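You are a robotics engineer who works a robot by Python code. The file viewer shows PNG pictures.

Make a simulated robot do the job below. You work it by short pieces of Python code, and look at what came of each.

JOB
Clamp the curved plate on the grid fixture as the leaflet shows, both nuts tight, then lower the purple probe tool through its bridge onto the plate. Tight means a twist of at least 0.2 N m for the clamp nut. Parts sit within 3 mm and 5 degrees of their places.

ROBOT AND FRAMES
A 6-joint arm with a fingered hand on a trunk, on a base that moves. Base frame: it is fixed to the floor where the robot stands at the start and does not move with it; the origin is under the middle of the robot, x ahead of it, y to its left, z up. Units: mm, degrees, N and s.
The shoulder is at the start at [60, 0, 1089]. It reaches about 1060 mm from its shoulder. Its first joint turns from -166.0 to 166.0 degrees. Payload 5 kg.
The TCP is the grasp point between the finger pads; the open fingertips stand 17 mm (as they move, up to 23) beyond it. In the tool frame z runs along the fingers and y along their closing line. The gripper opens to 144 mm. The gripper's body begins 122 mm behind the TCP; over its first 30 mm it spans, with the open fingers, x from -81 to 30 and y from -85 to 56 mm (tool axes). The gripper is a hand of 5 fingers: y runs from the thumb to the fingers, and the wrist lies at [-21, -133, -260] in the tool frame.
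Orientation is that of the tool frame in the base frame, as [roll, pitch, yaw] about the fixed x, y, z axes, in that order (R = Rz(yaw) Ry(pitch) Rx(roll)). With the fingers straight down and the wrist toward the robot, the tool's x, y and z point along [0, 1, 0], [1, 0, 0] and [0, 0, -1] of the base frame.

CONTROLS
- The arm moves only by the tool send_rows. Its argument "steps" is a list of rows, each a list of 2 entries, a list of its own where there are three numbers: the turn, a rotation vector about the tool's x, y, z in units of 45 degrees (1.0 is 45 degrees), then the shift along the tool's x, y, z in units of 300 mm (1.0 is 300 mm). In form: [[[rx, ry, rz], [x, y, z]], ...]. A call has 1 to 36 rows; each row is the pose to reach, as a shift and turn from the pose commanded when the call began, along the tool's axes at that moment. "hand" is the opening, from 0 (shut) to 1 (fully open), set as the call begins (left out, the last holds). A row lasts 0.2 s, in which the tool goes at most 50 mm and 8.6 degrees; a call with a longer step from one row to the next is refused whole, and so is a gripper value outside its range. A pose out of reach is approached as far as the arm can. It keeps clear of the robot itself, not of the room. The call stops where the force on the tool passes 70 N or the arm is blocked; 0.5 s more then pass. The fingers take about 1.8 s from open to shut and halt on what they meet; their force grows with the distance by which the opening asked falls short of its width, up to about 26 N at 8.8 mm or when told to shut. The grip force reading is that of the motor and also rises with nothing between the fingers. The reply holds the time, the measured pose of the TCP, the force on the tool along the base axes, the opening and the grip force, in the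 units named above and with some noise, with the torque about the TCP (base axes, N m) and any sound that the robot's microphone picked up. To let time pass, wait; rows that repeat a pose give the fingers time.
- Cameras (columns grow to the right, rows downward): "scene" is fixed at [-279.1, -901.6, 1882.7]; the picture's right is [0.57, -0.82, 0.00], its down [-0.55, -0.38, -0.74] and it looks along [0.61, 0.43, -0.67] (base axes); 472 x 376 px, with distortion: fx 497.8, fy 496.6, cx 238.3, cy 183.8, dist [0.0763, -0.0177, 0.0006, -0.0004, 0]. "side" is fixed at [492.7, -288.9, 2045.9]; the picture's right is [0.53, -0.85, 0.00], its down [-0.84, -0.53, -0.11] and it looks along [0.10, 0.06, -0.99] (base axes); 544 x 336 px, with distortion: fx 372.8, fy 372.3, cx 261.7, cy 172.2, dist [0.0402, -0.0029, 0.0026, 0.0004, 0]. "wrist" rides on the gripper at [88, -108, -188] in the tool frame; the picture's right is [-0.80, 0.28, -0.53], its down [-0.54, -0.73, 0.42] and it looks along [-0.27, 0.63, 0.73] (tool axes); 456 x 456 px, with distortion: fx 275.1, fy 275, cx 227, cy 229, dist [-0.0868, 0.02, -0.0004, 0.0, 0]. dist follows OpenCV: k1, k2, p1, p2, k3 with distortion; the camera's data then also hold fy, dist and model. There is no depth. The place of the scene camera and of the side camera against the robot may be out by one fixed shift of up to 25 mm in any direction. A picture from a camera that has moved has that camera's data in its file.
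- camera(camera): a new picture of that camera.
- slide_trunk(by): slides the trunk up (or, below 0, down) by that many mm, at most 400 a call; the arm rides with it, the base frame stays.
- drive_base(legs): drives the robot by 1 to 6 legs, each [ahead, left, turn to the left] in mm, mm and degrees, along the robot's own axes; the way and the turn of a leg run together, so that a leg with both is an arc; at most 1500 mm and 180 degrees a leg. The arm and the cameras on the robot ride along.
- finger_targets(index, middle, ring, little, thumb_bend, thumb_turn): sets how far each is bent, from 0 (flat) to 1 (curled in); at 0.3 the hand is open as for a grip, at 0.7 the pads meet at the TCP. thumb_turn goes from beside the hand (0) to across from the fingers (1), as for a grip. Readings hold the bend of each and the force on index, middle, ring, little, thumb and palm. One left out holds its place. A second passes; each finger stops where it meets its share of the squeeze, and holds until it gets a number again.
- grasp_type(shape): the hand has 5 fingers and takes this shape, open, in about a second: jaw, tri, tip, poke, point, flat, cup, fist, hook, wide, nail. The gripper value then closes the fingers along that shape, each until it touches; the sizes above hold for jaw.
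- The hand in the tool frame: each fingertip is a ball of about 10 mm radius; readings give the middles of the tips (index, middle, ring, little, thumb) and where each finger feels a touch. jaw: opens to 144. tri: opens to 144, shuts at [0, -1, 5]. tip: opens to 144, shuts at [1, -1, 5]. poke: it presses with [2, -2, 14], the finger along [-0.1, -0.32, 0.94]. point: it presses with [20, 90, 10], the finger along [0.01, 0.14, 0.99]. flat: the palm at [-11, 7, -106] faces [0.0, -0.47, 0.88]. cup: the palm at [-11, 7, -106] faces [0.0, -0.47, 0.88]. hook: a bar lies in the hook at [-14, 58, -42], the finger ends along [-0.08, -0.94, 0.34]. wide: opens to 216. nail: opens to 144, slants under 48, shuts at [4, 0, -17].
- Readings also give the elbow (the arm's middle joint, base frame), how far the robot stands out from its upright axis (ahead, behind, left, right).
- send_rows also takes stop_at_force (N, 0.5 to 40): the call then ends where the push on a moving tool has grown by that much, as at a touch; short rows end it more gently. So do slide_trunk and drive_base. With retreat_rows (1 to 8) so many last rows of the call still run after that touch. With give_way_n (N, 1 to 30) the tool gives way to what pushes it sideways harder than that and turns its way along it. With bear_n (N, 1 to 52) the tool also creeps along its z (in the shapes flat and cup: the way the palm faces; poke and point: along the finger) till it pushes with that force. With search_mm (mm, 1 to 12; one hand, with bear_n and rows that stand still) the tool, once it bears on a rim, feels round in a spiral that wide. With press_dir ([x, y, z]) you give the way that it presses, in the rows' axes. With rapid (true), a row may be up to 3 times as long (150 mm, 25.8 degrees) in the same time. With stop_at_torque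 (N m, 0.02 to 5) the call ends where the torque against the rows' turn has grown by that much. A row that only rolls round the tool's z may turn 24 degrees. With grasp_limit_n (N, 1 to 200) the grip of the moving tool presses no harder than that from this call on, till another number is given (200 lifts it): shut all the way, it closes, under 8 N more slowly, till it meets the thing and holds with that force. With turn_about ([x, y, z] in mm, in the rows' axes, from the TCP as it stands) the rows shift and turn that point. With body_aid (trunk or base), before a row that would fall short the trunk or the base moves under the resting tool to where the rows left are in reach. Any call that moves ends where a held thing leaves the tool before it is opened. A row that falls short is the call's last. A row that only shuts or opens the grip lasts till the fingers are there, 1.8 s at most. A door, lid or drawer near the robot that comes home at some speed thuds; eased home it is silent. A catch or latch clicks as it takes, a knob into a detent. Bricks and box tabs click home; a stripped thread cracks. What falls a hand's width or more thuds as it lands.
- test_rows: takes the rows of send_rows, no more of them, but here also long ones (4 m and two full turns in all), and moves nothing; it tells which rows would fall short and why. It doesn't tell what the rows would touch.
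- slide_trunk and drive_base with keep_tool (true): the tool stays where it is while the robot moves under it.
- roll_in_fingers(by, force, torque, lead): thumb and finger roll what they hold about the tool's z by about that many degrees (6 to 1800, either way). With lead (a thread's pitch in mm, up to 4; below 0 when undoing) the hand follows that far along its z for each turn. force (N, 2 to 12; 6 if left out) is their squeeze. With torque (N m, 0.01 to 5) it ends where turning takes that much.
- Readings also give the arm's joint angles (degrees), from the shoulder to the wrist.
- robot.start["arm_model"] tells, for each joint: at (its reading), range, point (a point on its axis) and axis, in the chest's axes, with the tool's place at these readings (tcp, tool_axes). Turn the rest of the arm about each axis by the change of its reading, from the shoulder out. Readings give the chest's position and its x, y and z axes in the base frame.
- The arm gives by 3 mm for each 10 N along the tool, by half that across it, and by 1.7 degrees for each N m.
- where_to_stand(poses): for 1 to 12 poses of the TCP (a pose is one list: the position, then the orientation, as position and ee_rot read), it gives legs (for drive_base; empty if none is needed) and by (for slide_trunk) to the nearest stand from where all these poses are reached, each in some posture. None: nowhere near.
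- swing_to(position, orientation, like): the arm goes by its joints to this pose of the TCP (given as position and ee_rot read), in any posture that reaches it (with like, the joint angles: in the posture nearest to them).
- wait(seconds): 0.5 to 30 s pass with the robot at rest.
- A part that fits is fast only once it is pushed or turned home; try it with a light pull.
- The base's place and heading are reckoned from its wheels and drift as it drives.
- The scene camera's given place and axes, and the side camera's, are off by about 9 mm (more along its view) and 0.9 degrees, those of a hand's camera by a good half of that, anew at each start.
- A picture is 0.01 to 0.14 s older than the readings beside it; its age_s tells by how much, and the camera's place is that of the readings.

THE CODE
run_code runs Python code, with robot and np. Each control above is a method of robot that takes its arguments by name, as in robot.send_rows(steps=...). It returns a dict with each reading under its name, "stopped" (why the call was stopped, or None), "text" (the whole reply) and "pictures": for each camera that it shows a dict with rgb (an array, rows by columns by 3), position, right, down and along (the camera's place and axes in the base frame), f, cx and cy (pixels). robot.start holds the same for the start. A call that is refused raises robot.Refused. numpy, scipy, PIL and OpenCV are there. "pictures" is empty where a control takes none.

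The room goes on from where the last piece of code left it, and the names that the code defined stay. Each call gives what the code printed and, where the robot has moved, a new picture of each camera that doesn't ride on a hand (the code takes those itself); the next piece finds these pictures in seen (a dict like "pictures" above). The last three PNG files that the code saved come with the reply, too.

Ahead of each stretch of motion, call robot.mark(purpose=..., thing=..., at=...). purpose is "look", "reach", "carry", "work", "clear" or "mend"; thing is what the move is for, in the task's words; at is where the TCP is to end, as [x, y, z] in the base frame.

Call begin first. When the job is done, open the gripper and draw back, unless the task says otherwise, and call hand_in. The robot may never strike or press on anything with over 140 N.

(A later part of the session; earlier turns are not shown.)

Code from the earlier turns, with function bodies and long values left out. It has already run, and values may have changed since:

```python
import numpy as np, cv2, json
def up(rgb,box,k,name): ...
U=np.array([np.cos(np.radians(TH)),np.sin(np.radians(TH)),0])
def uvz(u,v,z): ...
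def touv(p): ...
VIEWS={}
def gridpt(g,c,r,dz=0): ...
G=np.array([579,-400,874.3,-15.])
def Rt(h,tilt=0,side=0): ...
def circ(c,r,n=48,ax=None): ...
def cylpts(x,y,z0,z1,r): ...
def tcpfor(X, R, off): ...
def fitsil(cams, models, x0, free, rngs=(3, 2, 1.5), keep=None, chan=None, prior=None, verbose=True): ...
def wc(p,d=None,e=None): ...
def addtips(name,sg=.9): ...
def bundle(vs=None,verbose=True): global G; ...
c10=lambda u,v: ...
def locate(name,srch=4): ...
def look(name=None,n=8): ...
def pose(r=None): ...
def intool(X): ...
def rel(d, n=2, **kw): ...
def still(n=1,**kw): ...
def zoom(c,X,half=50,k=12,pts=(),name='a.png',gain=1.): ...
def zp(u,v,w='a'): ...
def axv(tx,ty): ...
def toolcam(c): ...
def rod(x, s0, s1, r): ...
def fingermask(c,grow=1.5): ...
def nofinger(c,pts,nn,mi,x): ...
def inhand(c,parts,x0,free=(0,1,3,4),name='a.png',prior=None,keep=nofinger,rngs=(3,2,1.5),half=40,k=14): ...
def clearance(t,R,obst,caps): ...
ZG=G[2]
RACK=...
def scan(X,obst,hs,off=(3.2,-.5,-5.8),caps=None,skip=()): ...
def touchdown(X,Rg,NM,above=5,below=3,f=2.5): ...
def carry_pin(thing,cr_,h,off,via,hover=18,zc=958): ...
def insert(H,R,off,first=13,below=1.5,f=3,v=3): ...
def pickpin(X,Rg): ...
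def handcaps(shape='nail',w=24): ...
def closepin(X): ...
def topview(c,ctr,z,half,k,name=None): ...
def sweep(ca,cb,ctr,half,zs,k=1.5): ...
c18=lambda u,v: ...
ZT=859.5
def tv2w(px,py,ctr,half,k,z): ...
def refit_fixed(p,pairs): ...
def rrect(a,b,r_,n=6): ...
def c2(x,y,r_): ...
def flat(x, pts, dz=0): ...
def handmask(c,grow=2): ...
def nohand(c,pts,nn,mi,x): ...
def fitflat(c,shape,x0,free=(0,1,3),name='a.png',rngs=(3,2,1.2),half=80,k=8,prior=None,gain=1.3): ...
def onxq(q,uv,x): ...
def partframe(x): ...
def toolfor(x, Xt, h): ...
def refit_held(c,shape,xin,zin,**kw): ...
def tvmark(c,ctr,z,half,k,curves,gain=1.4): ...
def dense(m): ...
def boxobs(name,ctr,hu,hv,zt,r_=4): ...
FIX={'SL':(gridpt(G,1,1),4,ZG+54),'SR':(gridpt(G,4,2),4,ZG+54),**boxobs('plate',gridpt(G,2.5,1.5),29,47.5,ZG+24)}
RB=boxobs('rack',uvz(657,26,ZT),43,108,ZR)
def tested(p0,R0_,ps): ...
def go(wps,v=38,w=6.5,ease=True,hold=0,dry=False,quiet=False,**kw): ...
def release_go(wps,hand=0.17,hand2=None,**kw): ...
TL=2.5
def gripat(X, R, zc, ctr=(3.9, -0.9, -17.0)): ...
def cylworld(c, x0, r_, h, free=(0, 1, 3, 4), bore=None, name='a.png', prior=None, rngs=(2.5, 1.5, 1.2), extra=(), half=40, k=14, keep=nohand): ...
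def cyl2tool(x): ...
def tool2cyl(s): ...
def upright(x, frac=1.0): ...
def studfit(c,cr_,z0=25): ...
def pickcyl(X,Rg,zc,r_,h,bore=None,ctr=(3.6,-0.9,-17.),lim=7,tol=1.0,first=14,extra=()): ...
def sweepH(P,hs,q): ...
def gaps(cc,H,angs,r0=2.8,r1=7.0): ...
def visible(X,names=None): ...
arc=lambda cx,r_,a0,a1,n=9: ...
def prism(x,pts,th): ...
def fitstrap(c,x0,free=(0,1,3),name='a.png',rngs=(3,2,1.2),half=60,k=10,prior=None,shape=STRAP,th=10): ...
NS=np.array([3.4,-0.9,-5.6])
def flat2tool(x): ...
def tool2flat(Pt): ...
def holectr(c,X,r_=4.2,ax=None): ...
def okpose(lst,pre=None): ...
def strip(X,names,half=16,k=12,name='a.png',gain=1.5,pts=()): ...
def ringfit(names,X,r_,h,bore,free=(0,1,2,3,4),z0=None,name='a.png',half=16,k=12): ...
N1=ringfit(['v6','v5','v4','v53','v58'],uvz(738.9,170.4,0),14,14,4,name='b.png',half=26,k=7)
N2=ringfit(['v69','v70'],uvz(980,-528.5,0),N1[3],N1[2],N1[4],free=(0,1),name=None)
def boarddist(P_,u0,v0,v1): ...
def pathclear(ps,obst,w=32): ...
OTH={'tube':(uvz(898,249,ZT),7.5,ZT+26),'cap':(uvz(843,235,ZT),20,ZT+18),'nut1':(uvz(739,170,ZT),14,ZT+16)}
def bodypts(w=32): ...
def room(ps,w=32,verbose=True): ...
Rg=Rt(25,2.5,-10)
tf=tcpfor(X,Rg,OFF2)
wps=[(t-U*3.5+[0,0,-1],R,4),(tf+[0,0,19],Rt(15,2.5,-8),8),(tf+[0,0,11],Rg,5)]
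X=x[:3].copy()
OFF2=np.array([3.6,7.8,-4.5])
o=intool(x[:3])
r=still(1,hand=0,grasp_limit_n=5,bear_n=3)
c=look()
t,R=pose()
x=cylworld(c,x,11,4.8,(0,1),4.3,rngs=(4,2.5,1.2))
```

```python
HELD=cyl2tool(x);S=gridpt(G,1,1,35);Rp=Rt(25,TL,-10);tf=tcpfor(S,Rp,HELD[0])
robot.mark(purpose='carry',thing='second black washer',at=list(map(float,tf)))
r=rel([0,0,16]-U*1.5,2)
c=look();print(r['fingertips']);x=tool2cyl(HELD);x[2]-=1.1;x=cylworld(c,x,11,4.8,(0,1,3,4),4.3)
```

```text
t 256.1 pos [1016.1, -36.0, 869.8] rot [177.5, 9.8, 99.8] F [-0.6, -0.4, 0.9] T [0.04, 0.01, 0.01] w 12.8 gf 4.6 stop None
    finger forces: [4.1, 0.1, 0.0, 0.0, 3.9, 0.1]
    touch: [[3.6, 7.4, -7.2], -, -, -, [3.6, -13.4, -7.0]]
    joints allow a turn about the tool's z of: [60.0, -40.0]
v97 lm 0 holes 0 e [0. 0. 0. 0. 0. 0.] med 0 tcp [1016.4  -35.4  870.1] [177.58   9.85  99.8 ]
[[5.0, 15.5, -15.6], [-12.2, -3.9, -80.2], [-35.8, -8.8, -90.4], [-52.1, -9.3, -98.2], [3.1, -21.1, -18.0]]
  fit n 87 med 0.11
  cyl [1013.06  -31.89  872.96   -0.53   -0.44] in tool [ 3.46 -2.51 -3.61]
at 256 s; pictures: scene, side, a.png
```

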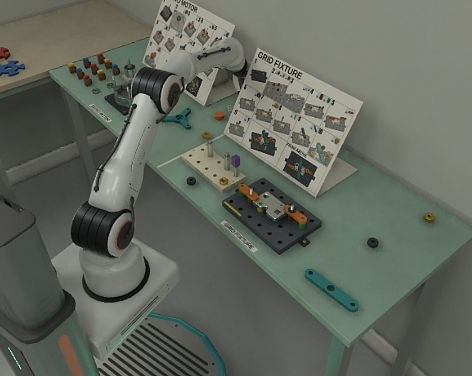

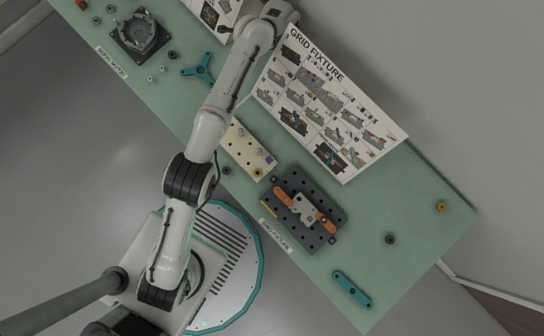

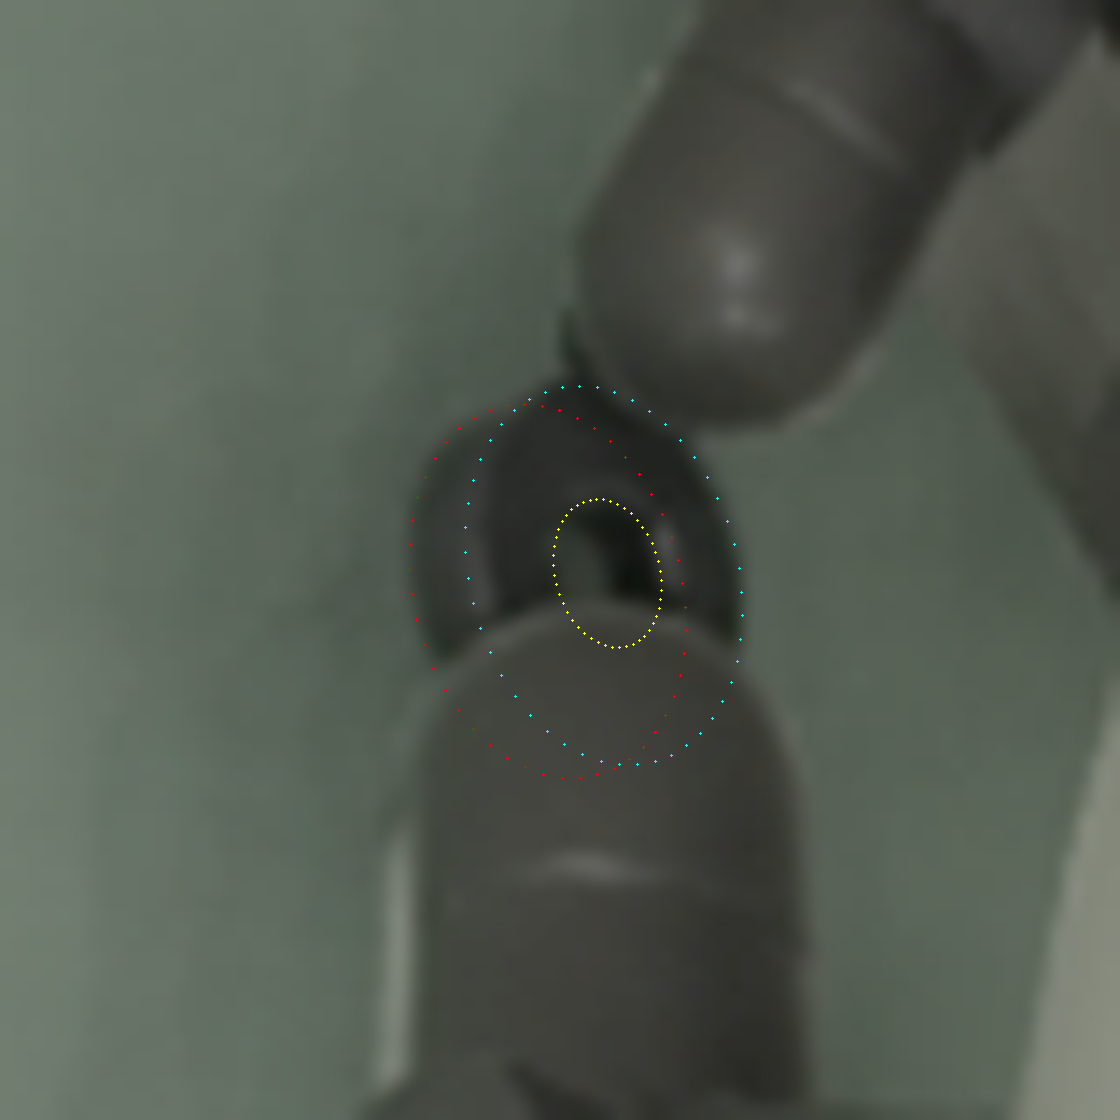

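```python
HELD=cyl2tool(x);t,R=pose();Rp=Rt(30,TL,-10);tf=tcpfor(S,Rp,HELD[0])
wps=[(uvz(975,237,897),Rt(22,TL,-10),14),(uvz(930,252,905),Rt(18,TL,-10),25),(uvz(850,255,915),Rt(18,TL,-10)),(uvz(760,200,945),Rt(22,TL,-10)),(uvz(690,10,976),Rt(30,TL,-10)),(uvz(652,-140,968),Rp),(tf+[0,0,38],Rp,20),(tf+[0,0,26.5],Rp,8)]
ps=go(wps,dry=True);o=room(ps,13);pathclear(ps[:-3],{**FIX,**RACK,**OTH},13);print(o[:14,:3].round().T)
assert o[:,:2].min()>8
r=go(wps,quiet=True)
c=look();print(r['fingertips']);up(c['rgb'],(0,0,456,456),2,'c.png')
x0=tool2cyl(HELD);x=cylworld(c,x0,11,4.8,(0,1,3,4),4.3);print(x0[:3]-S,x[:3]-S)
```

```text
rows 24 ikerr 0.0 maxdq 15 minJ2 -23.0 minJ6 30.0 maxJ4 138.0 qend [ 39. -20.   0. 138.  32.  45. -98.]
leaf1 15.0 row 0 -6.0 leaf2 9.0 row 4 -11.0 wall 13.5 -17.0
[('tube', 27.2), ('SL', 28.2), ('probe', 31.0), ('cap', 39.6)]
[[ 15.  21.  32.  33.  43.  48.  51.  46.  48.  64.  78.  86. 100. 112.]
 [ 47.  42.  31.  19.   9.  13.  20.  45.  83. 120. 153. 189. 226. 265.]
 [ 13.  18.  26.  41.  67. 102. 143. 179. 214. 243. 264. 279. 290. 299.]]
t 261.9 pos [571.1, -340.9, 937.2] rot [177.5, 9.9, 104.3] F [0.0, -0.5, 0.7] T [0.02, 0.02, 0.01] w 12.7 gf 4.9 stop None
    finger forces: [3.7, 0.1, 0.0, 0.0, 3.6, 0.0]
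    touch: [[4.4, 8.5, -6.7], -, -, -, [2.1, -12.5, -7.3]]
    joints allow a turn about the tool's z of: [0.0, -80.0]
v98 lm 81 holes 7 e [-0.93  0.24  0.63  0.   -0.06 -0.  ] med 0.15 tcp [ 570.4 -340.3  937.7] [177.37   9.95 104.29]
[[5.0, 15.5, -15.6], [-12.4, -3.8, -80.6], [-36.0, -8.1, -90.0], [-52.2, -8.3, -97.5], [3.1, -21.1, -18.0]]
  fit n 85 med 0.12
  cyl [ 566.78 -336.92  940.51   -1.7     0.97] in tool [ 3.56 -2.48 -3.63]
[-1.70841498  0.88249514 26.06336107] [-1.70566158  0.9787564  26.06336107]
at 262 s; pictures: scene, side, c.png, a.png
```

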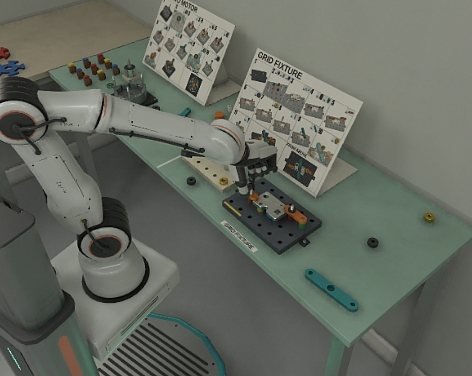

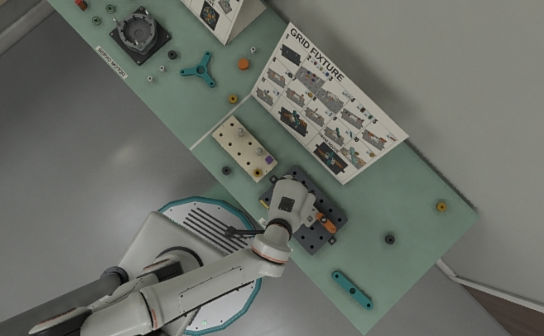

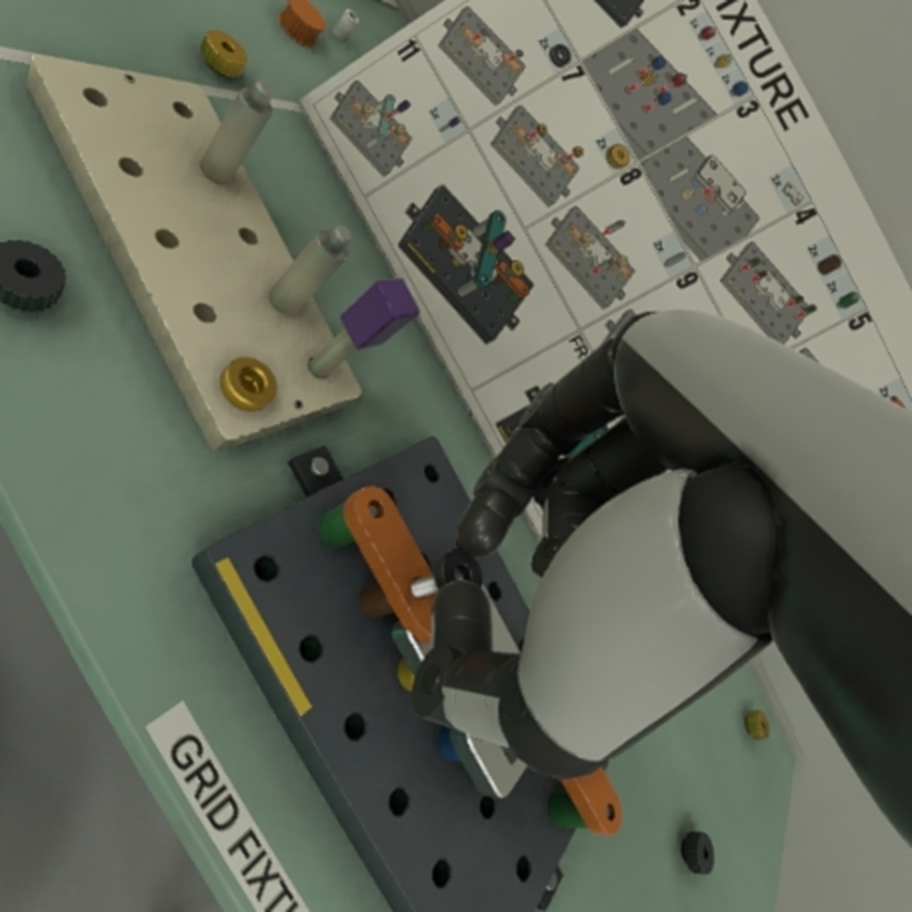

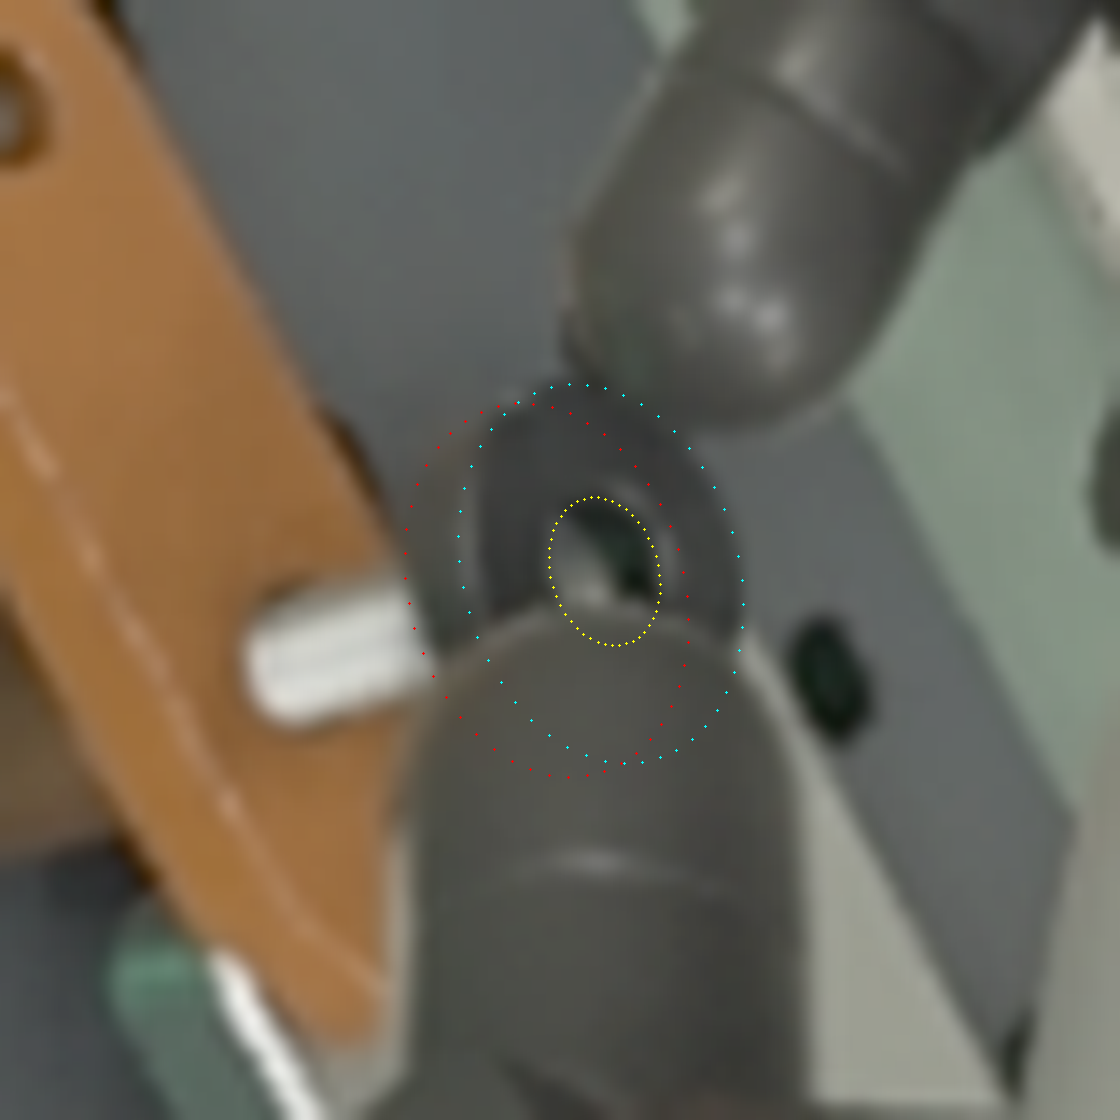

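```python
HELD=(np.array([3.4,-2.28,-3.3]),HELD[1]);t,R=pose()
tf=tcpfor(S,R,HELD[0])
r=go([(tf+[0,0,22],R,2.0),(tf+[0,0,15],R,2.2),(tf+[0,0,-.8],R,4.5)],ease=False,stop_at_force=1.8,quiet=True)
c=look();x0=tool2cyl(HELD);print(x0[:3]-S);zoom(c,x0[:3],40,14,[circ(S+[0,0,4.8],11),circ(S,11)],'a.png',1.6)
```

```text
t 263.8 pos [571.3, -341.1, 927.1] rot [177.4, 9.9, 104.3] F [0.4, -0.6, 0.6] T [-0.01, 0.02, 0.0] w 12.7 gf 4.8 stop stopped in row 7: the force on the tool changed by as much as was asked; the commanded pose now lies on the row's line, as far along as the tool got
    finger forces: [4.1, 0.0, 0.1, 0.0, 4.1, 0.0]
    touch: [[3.0, 8.6, -6.8], -, -, -, [2.9, -13.2, -7.3]]
    joints allow a turn about the tool's z of: [10.0, -80.0]
    stopped in row 7: the force on the tool changed by as much as was asked; the commanded pose now lies on the row's line, as far along as the tool got
v99 lm 80 holes 7 e [ 0.    0.41 -1.03  0.01 -0.06 -0.01] med 0.15 tcp [ 572.4 -340.6  926.6] [177.39   9.92 104.3 ]
[ 0.61636092  0.44358761 14.67046461]
at 264 s; pictures: scene, side, a.png
```

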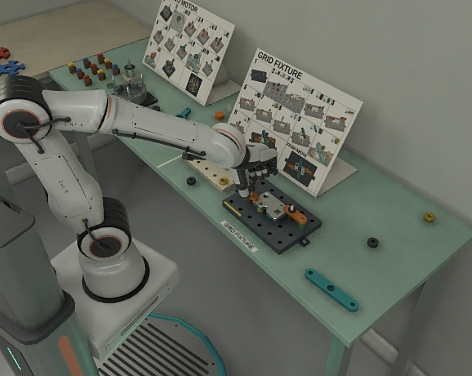

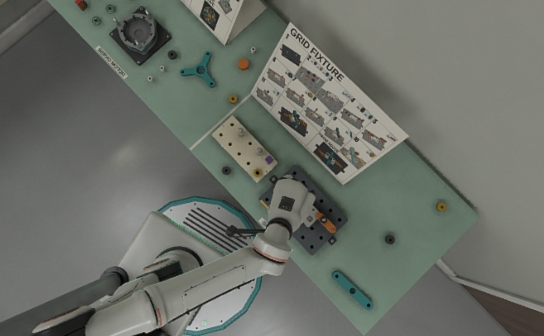

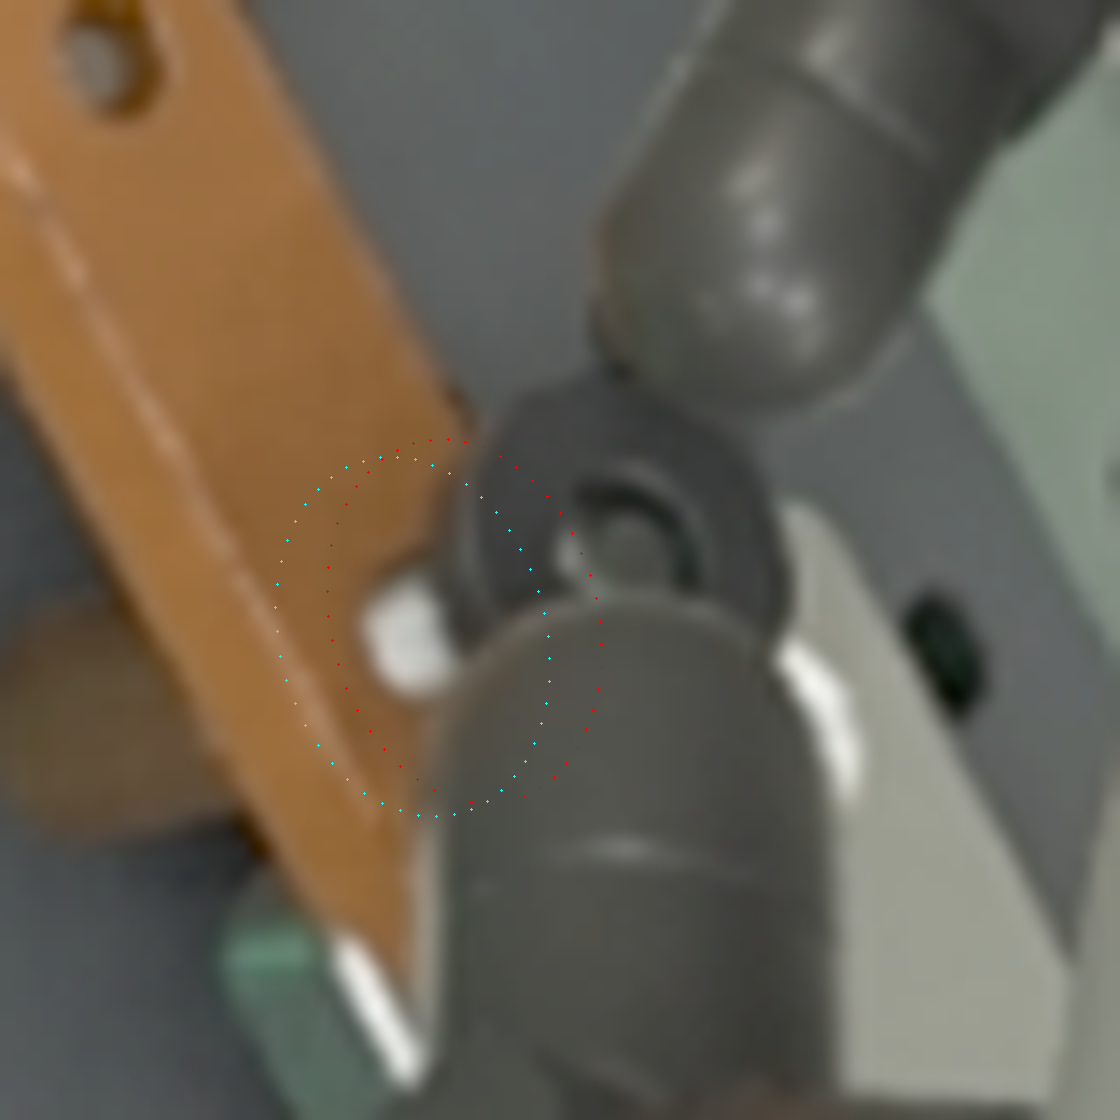

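```python
c=look(n=16)
best=[]
for lx,ly in ((0,12),(-4,15),(0,20)):
    xi=x0.copy();xi[3:]=[lx,ly]
    x=cylworld(c,xi,11,4.8,(0,1,3,4),4.3,rngs=(3,2,1.2,1.2));print(x[:3]-S,x[:3]+axv(x[3],x[4])*2.4-S)
zoom(c,x[:3],24,22,[circ(x[:3]+axv(x[3],x[4])*4.8,11,ax=axv(x[3],x[4])),circ(x[:3]+axv(x[3],x[4])*4.8,4.3,ax=axv(x[3],x[4])),circ(S+[0,0,18.5],3)],'a.png',1.8)
```

```text
v100 lm 80 holes 7 e [ 0.    0.41 -1.03  0.01 -0.06 -0.01] med 0.15 tcp [ 572.4 -340.6  926.6] [177.4    9.92 104.3 ]
  fit n 99 med 0.18
  cyl [ 569.64 -338.39  929.11   -2.94   11.6 ] in tool [ 2.38 -2.   -3.11]
[ 1.15108337 -0.48757559 14.67046461] [ 1.03053884 -0.00559011 17.01847632]
  fit n 99 med 0.18
  cyl [ 569.64 -338.39  929.11   -2.97   11.59] in tool [ 2.38 -2.   -3.11]
[ 1.15110366 -0.48733666 14.67046461] [ 1.02927852 -0.00557897 17.01845698]
  fit n 99 med 0.18
  cyl [ 569.64 -338.39  929.11   -2.98   11.6 ] in tool [ 2.38 -2.   -3.11]
[ 1.15109269 -0.48745372 14.67046461] [ 1.02892739 -0.00563796 17.01842739]
at 264 s; pictures: a.png
```

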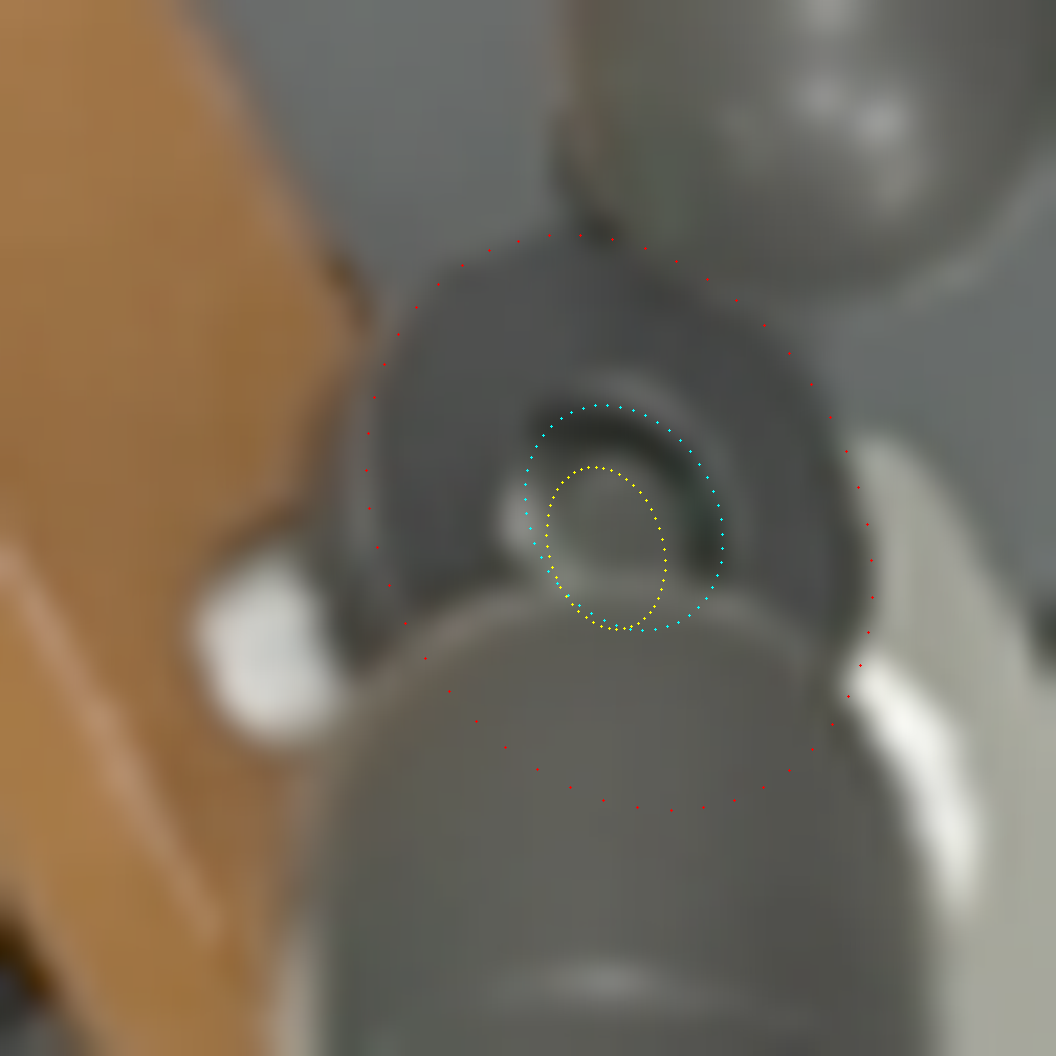

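```python
t,R=pose();ray_=(c['position']-x[:3]);ray_/=ray_[2]
Xc=x[:3]+axv(x[3],x[4])*2.4+ray_*.7;print(Xc-S);oc=intool(Xc);print(oc)
Ru=upright(x,.9);tf=tcpfor(S+[0,0,2.4],Ru,oc);z0=Xc[2]-S[2]-2.4
r=go([(tf+[0,0,z0-.6],Ru,2.0),(tf+[0,0,z0-4],Ru,2.5),(tf+[0,0,-.8],Ru,4)],w=4,ease=False,stop_at_force=2.2,quiet=True)
c=look();t,R=pose();print(t+R@oc-S-[0,0,2.4]);zoom(c,t+R@oc,40,14,[circ(S+[0,0,4.8],11),circ(S,11)],'a.png',1.6)
```

```text
[ 0.43384872  0.36767182 17.71842739]
[ 2.84699829 -2.33987622 -6.3015766 ]
t 265.3 pos [572.0, -340.4, 925.3] rot [177.6, -0.5, 104.4] F [0.3, 0.2, 0.1] T [-0.04, -0.03, -0.02] w 13.9 gf 4.8 stop stopped in row 5: the force on the tool changed by as much as was asked; the commanded pose now lies on the row's line, as far along as the tool got
    finger forces: [4.0, 0.0, 0.0, 0.1, 4.0, 0.0]
    touch: [[3.3, 7.7, -8.2], -, -, -, [1.8, -13.6, -6.7]]
    joints allow a turn about the tool's z of: [30.0, -70.0]
    stopped in row 5: the force on the tool changed by as much as was asked; the commanded pose now lies on the row's line, as far along as the tool got
v101 lm 80 holes 5 e [-0.52  0.42 -0.12  0.01 -0.01  0.01] med 0.12 tcp [ 572.2 -340.   925.2] [177.54  -0.53 104.46]
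[ 0.4680058  -0.06244181 14.55613197]
at 265 s; pictures: scene, side, a.png
```

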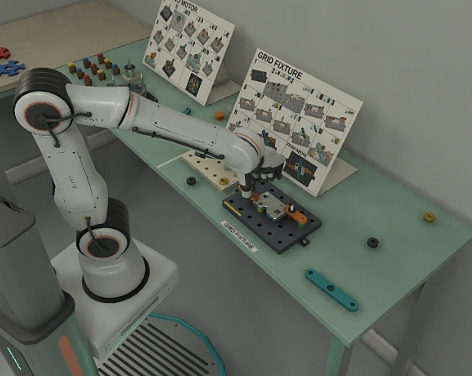

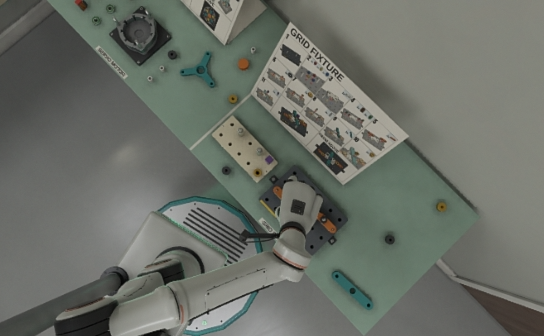

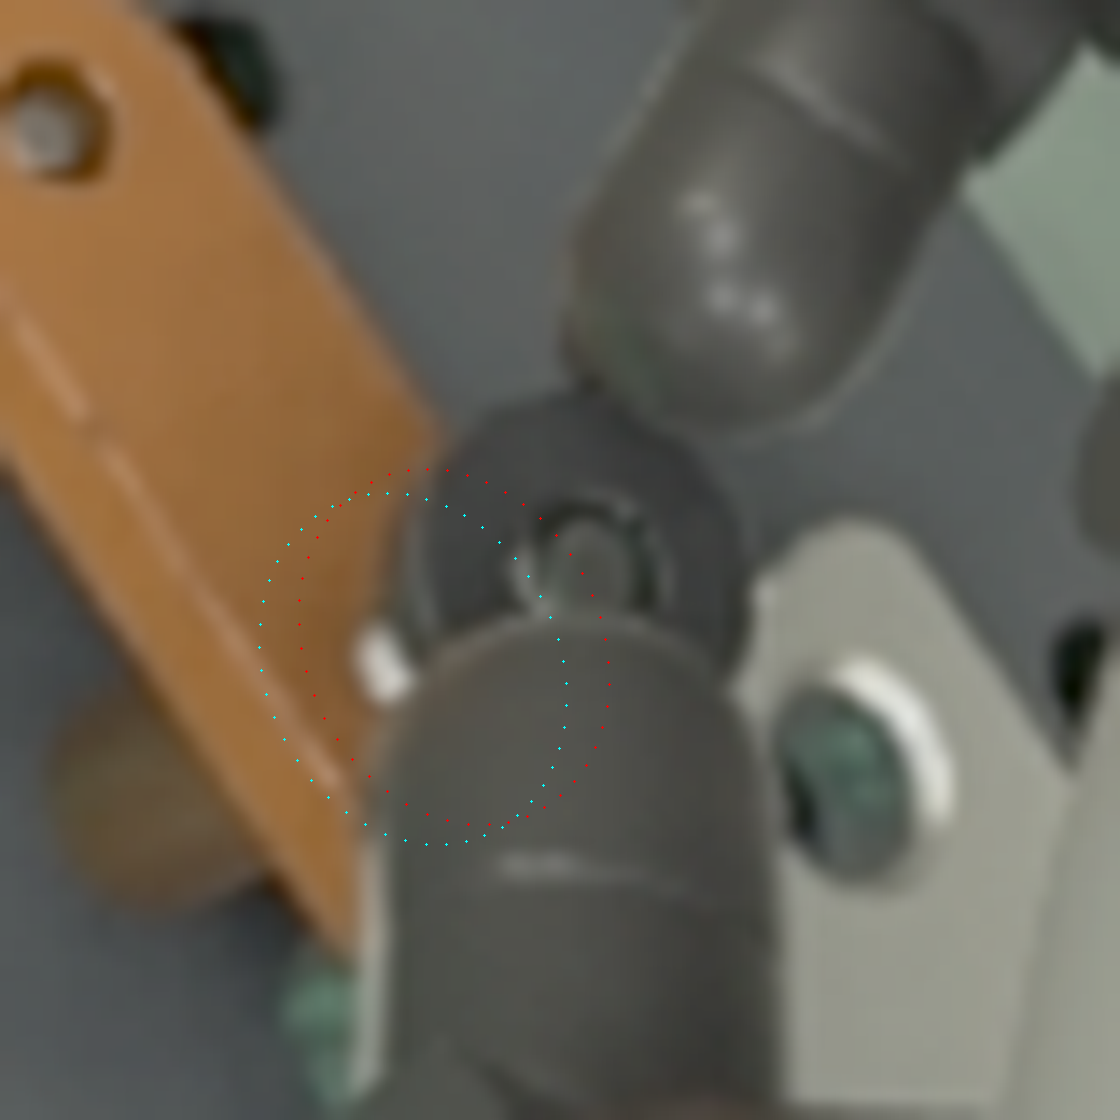

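```python
t,R=pose();robot.mark(purpose='clear',thing='second black washer',at=list(map(float,t)))
r=still(1,hand=0.27)
c=look();zoom(c,S+[0,0,10],40,14,[circ(S+[0,0,4.8],11),circ(S,11)],'a.png',1.6)
```

```text
t 267.0 pos [572.0, -340.5, 925.4] rot [177.5, -0.5, 104.5] F [1.1, 0.5, 0.5] T [-0.01, 0.0, 0.0] w 38.7 gf 0.0 stop None
    mean force: [0.02, -0.04, -0.17]
    finger forces: [0.0, 0.1, 0.0, 0.0, 0.1, 0.0]
    joints allow a turn about the tool's z of: [30.0, -70.0]
v102 lm 80 holes 5 e [-0.61  0.35 -0.23  0.    0.02 -0.04] med 0.12 tcp [ 572.2 -340.1  925.2] [177.52  -0.52 104.45]
at 267 s; pictures: scene, side, a.png
```

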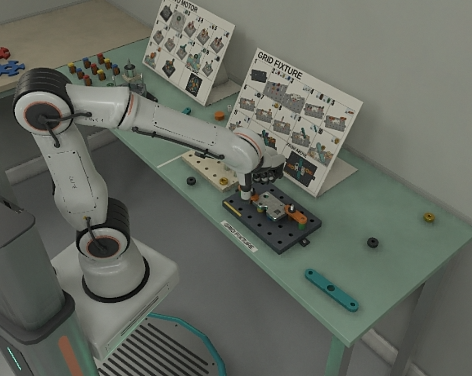

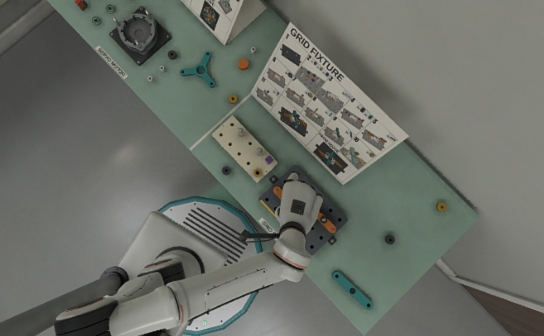

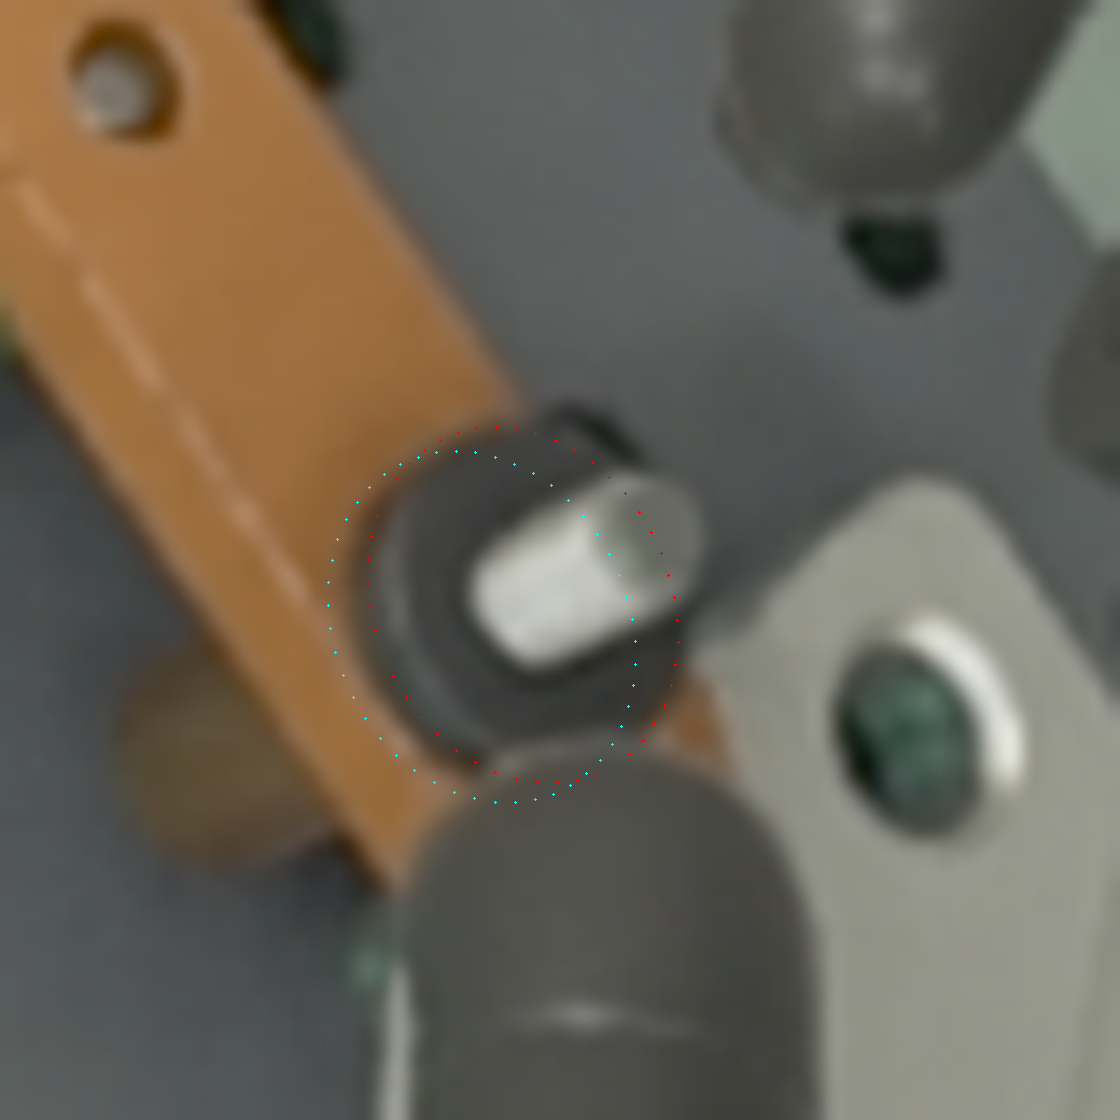

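```python
xw=fitsil([c],[lambda x:cylpts(S[0],S[1],x[0],x[0]+4.8,x[1]),lambda x:circ(np.r_[S[:2],x[0]+4.8],x[1])],[S[2]+.5,10.7],(0,1),keep=nohand);print('washer bottom',xw[0]-ZG,'r',xw[1])
names=['v6','v5','v11','v12','v4','v53','v54','v80','v98','v100']
ms=[lambda x:cylpts(x[0],x[1],ZT+x[5],ZT+x[2],x[3]),lambda x:circ(np.r_[x[:2],ZT+x[2]],x[3]),lambda x:circ(np.r_[x[:2],ZT+x[2]],x[4])]
N1=fitsil([wc(VIEWS[n]) for n in names],ms,[N1[0],N1[1],15,13.7,4.2,3],range(6),rngs=(3,2,1.2),keep=nohand);print(touv(np.r_[N1[:2],0]),N1[2:])
strip(np.r_[N1[:2],ZT+8],['v6','v53','v80','v98'],24,10,'a.png',pts=[ms[0](N1)[::2]])
strip(np.r_[N2[:2],ZT+8],['v49','v69','v70'],24,10,'b.png')
X=np.r_[N1[:2],ZT]
for h in (-10,0,5,10,15,20):
    Rg=Rt(h,1.5);tf=tcpfor(X,Rg,NS);print(h,end=' ');room([(tf,Rg),(tf+[0,0,30],Rg)],38);pathclear([(tf,Rg)],{**RB,**RACK},38)
```

```text
fit n 99 med 0.19
washer bottom 36.522993289704345 r 10.77156284249291
  fit n 2215 med 0.19
[739.03693723 170.28336149   0.        ] [15.48209263 13.73068871  4.24163995  5.44482903]
-10 leaf1 6.0 row 0 -16.0 leaf2 160.0 row 0 -87.0 wall 246.2 -16.0
[('rack163', 32.7), ('rack100', 33.4), ('rack103', 33.4), ('rack109', 33.4)]
0 leaf1 12.0 row 0 -16.0 leaf2 150.0 row 0 -16.0 wall 245.2 -16.0
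[('rack100', 23.4), ('rack103', 23.5), ('rack97', 23.7), ('rack106', 24.0)]
5 leaf1 16.0 row 0 -87.0 leaf2 145.0 row 0 -16.0 wall 245.5 -16.0
[('rack100', 18.4), ('rack103', 18.5), ('rack97', 18.8), ('rack106', 19.0)]
10 leaf1 20.0 row 0 -87.0 leaf2 139.0 row 0 -16.0 wall 246.2 -16.0
[('rack100', 13.5), ('rack103', 13.5), ('rack97', 14.0), ('rack106', 14.0)]
15 leaf1 23.0 row 0 -91.0 leaf2 135.0 row 0 -16.0 wall 247.6 -16.0
[('rack103', 8.6), ('rack100', 8.7), ('rack106', 9.0), ('rack97', 9.4)]
20 leaf1 22.0 row 0 -36.0 leaf2 130.0 row 0 -16.0 wall 249.4 -16.0
[('rack103', 3.7), ('rack106', 4.0), ('rack100', 4.2), ('rack109', 5.0)]
at 267 s; pictures: a.png, b.png
```

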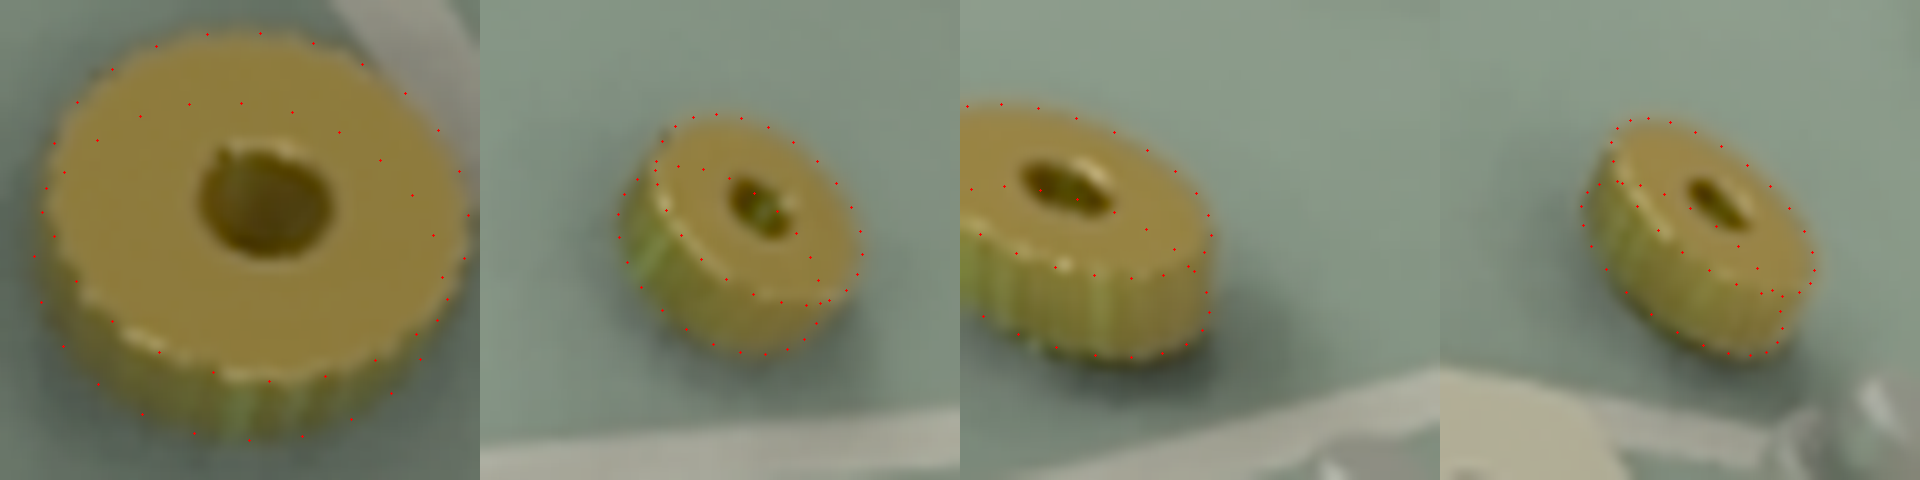

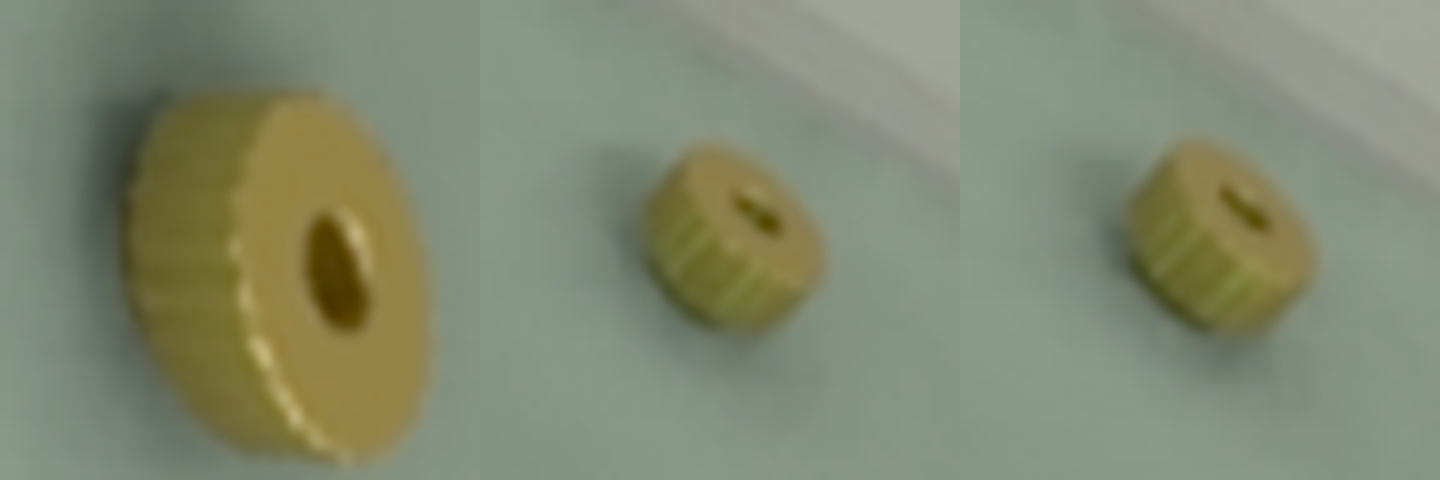

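```python
for nm,cr_ in (('wL',(1,1)),('wR',(4,2))): FIX[nm]=(gridpt(G,*cr_),11,ZG+41)
t,R=pose();Rg=Rt(7,2);NN=np.array([3.2,-1.0,-4.9]);tf=tcpfor(X,Rg,NN)
wps=[(t+[0,0,18],R,12),(uvz(665,-125,970),Rt(27,2)),(uvz(705,20,973),Rt(17,2)),(uvz(732,150,935),Rt(8,2)),(tf+[0,0,38],Rg,22),(tf+[0,0,21],Rg,12)]
ps=go(wps,dry=True);room(ps,39);pathclear(ps[2:],{**FIX,**RACK,**RB,'tube':OTH['tube'],'cap':OTH['cap']},39)
robot.mark(purpose='reach',thing='gold nut',at=list(map(float,tf)))
r=go(wps,quiet=True)
def nutfit(c,x0,free=(0,1),name='a.png',rngs=(3,2,1.2),prior=None):
    def m(x,s0,s1,rr):
        a=axv(x[3],x[4]);return np.r_[circ(x[:3]+a*s0,rr,ax=a),circ(x[:3]+a*s1,rr,ax=a)]
    ms=[(lambda x,p_=p_:m(x,*p_)) for p_ in ((5.4,15.5,13.75),(15.5,15.5,13.75),(15.5,15.5,4.25))]
    x=fitsil(c if isinstance(c,list) else [c],ms,x0,free,keep=nohand,rngs=rngs,prior=prior);print('  nut',x.round(2),'in tool',intool(x[:3]).round(2))
    if name: zoom(c[-1] if isinstance(c,list) else c,x[:3]+[0,0,10],40,14,[q_(x) for q_ in ms],name,1.4)
    return x
c=look();print(r['fingertips']);up(c['rgb'],(0,0,456,456),2,'c.png');x=nutfit(c,np.r_[X,0,0]);print(x[:3]-X)
```

```text
rows 16 ikerr 0.0 maxdq 20 minJ2 -17.0 minJ6 27.0 maxJ4 133.0 qend [-18.   9.   0. 118. -51.  27.  56.]
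leaf1 25.0 row 15 -87.0 leaf2 147.0 row 15 -16.0 wall 245.8 -16.0
[('rack100', 24.3), ('rack103', 24.4), ('rack97', 24.5), ('rack106', 24.8)]
t 271.2 pos [756.7, -30.9, 877.6] rot [177.7, -0.1, 82.1] F [-0.8, -0.5, -0.1] T [0.03, -0.02, 0.01] w 38.9 gf 0.1 stop None
    finger forces: [0.0, 0.0, 0.1, 0.1, 0.1, 0.0]
    joints allow a turn about the tool's z of: [200.0, -10.0]
v103 lm 2 holes 0 e [ 0.4   1.03 -0.94 -0.02  0.06  0.04] med 0.51 tcp [758.4 -29.5 876.5] [177.75  -0.11  82.13]
[[2.7, 29.7, -15.3], [-12.6, -5.5, -66.7], [-34.4, -10.1, -78.9], [-52.1, -12.0, -86.4], [3.4, -30.2, -16.6]]
  fit n 188 med 0.18
  nut [757.47 -26.8  859.5    0.     0.  ] in tool [ 2.54 -1.99 16.9 ]
[-0.45588328 -0.00335628  0.        ]
at 271 s; pictures: scene, side, c.png, a.png
```

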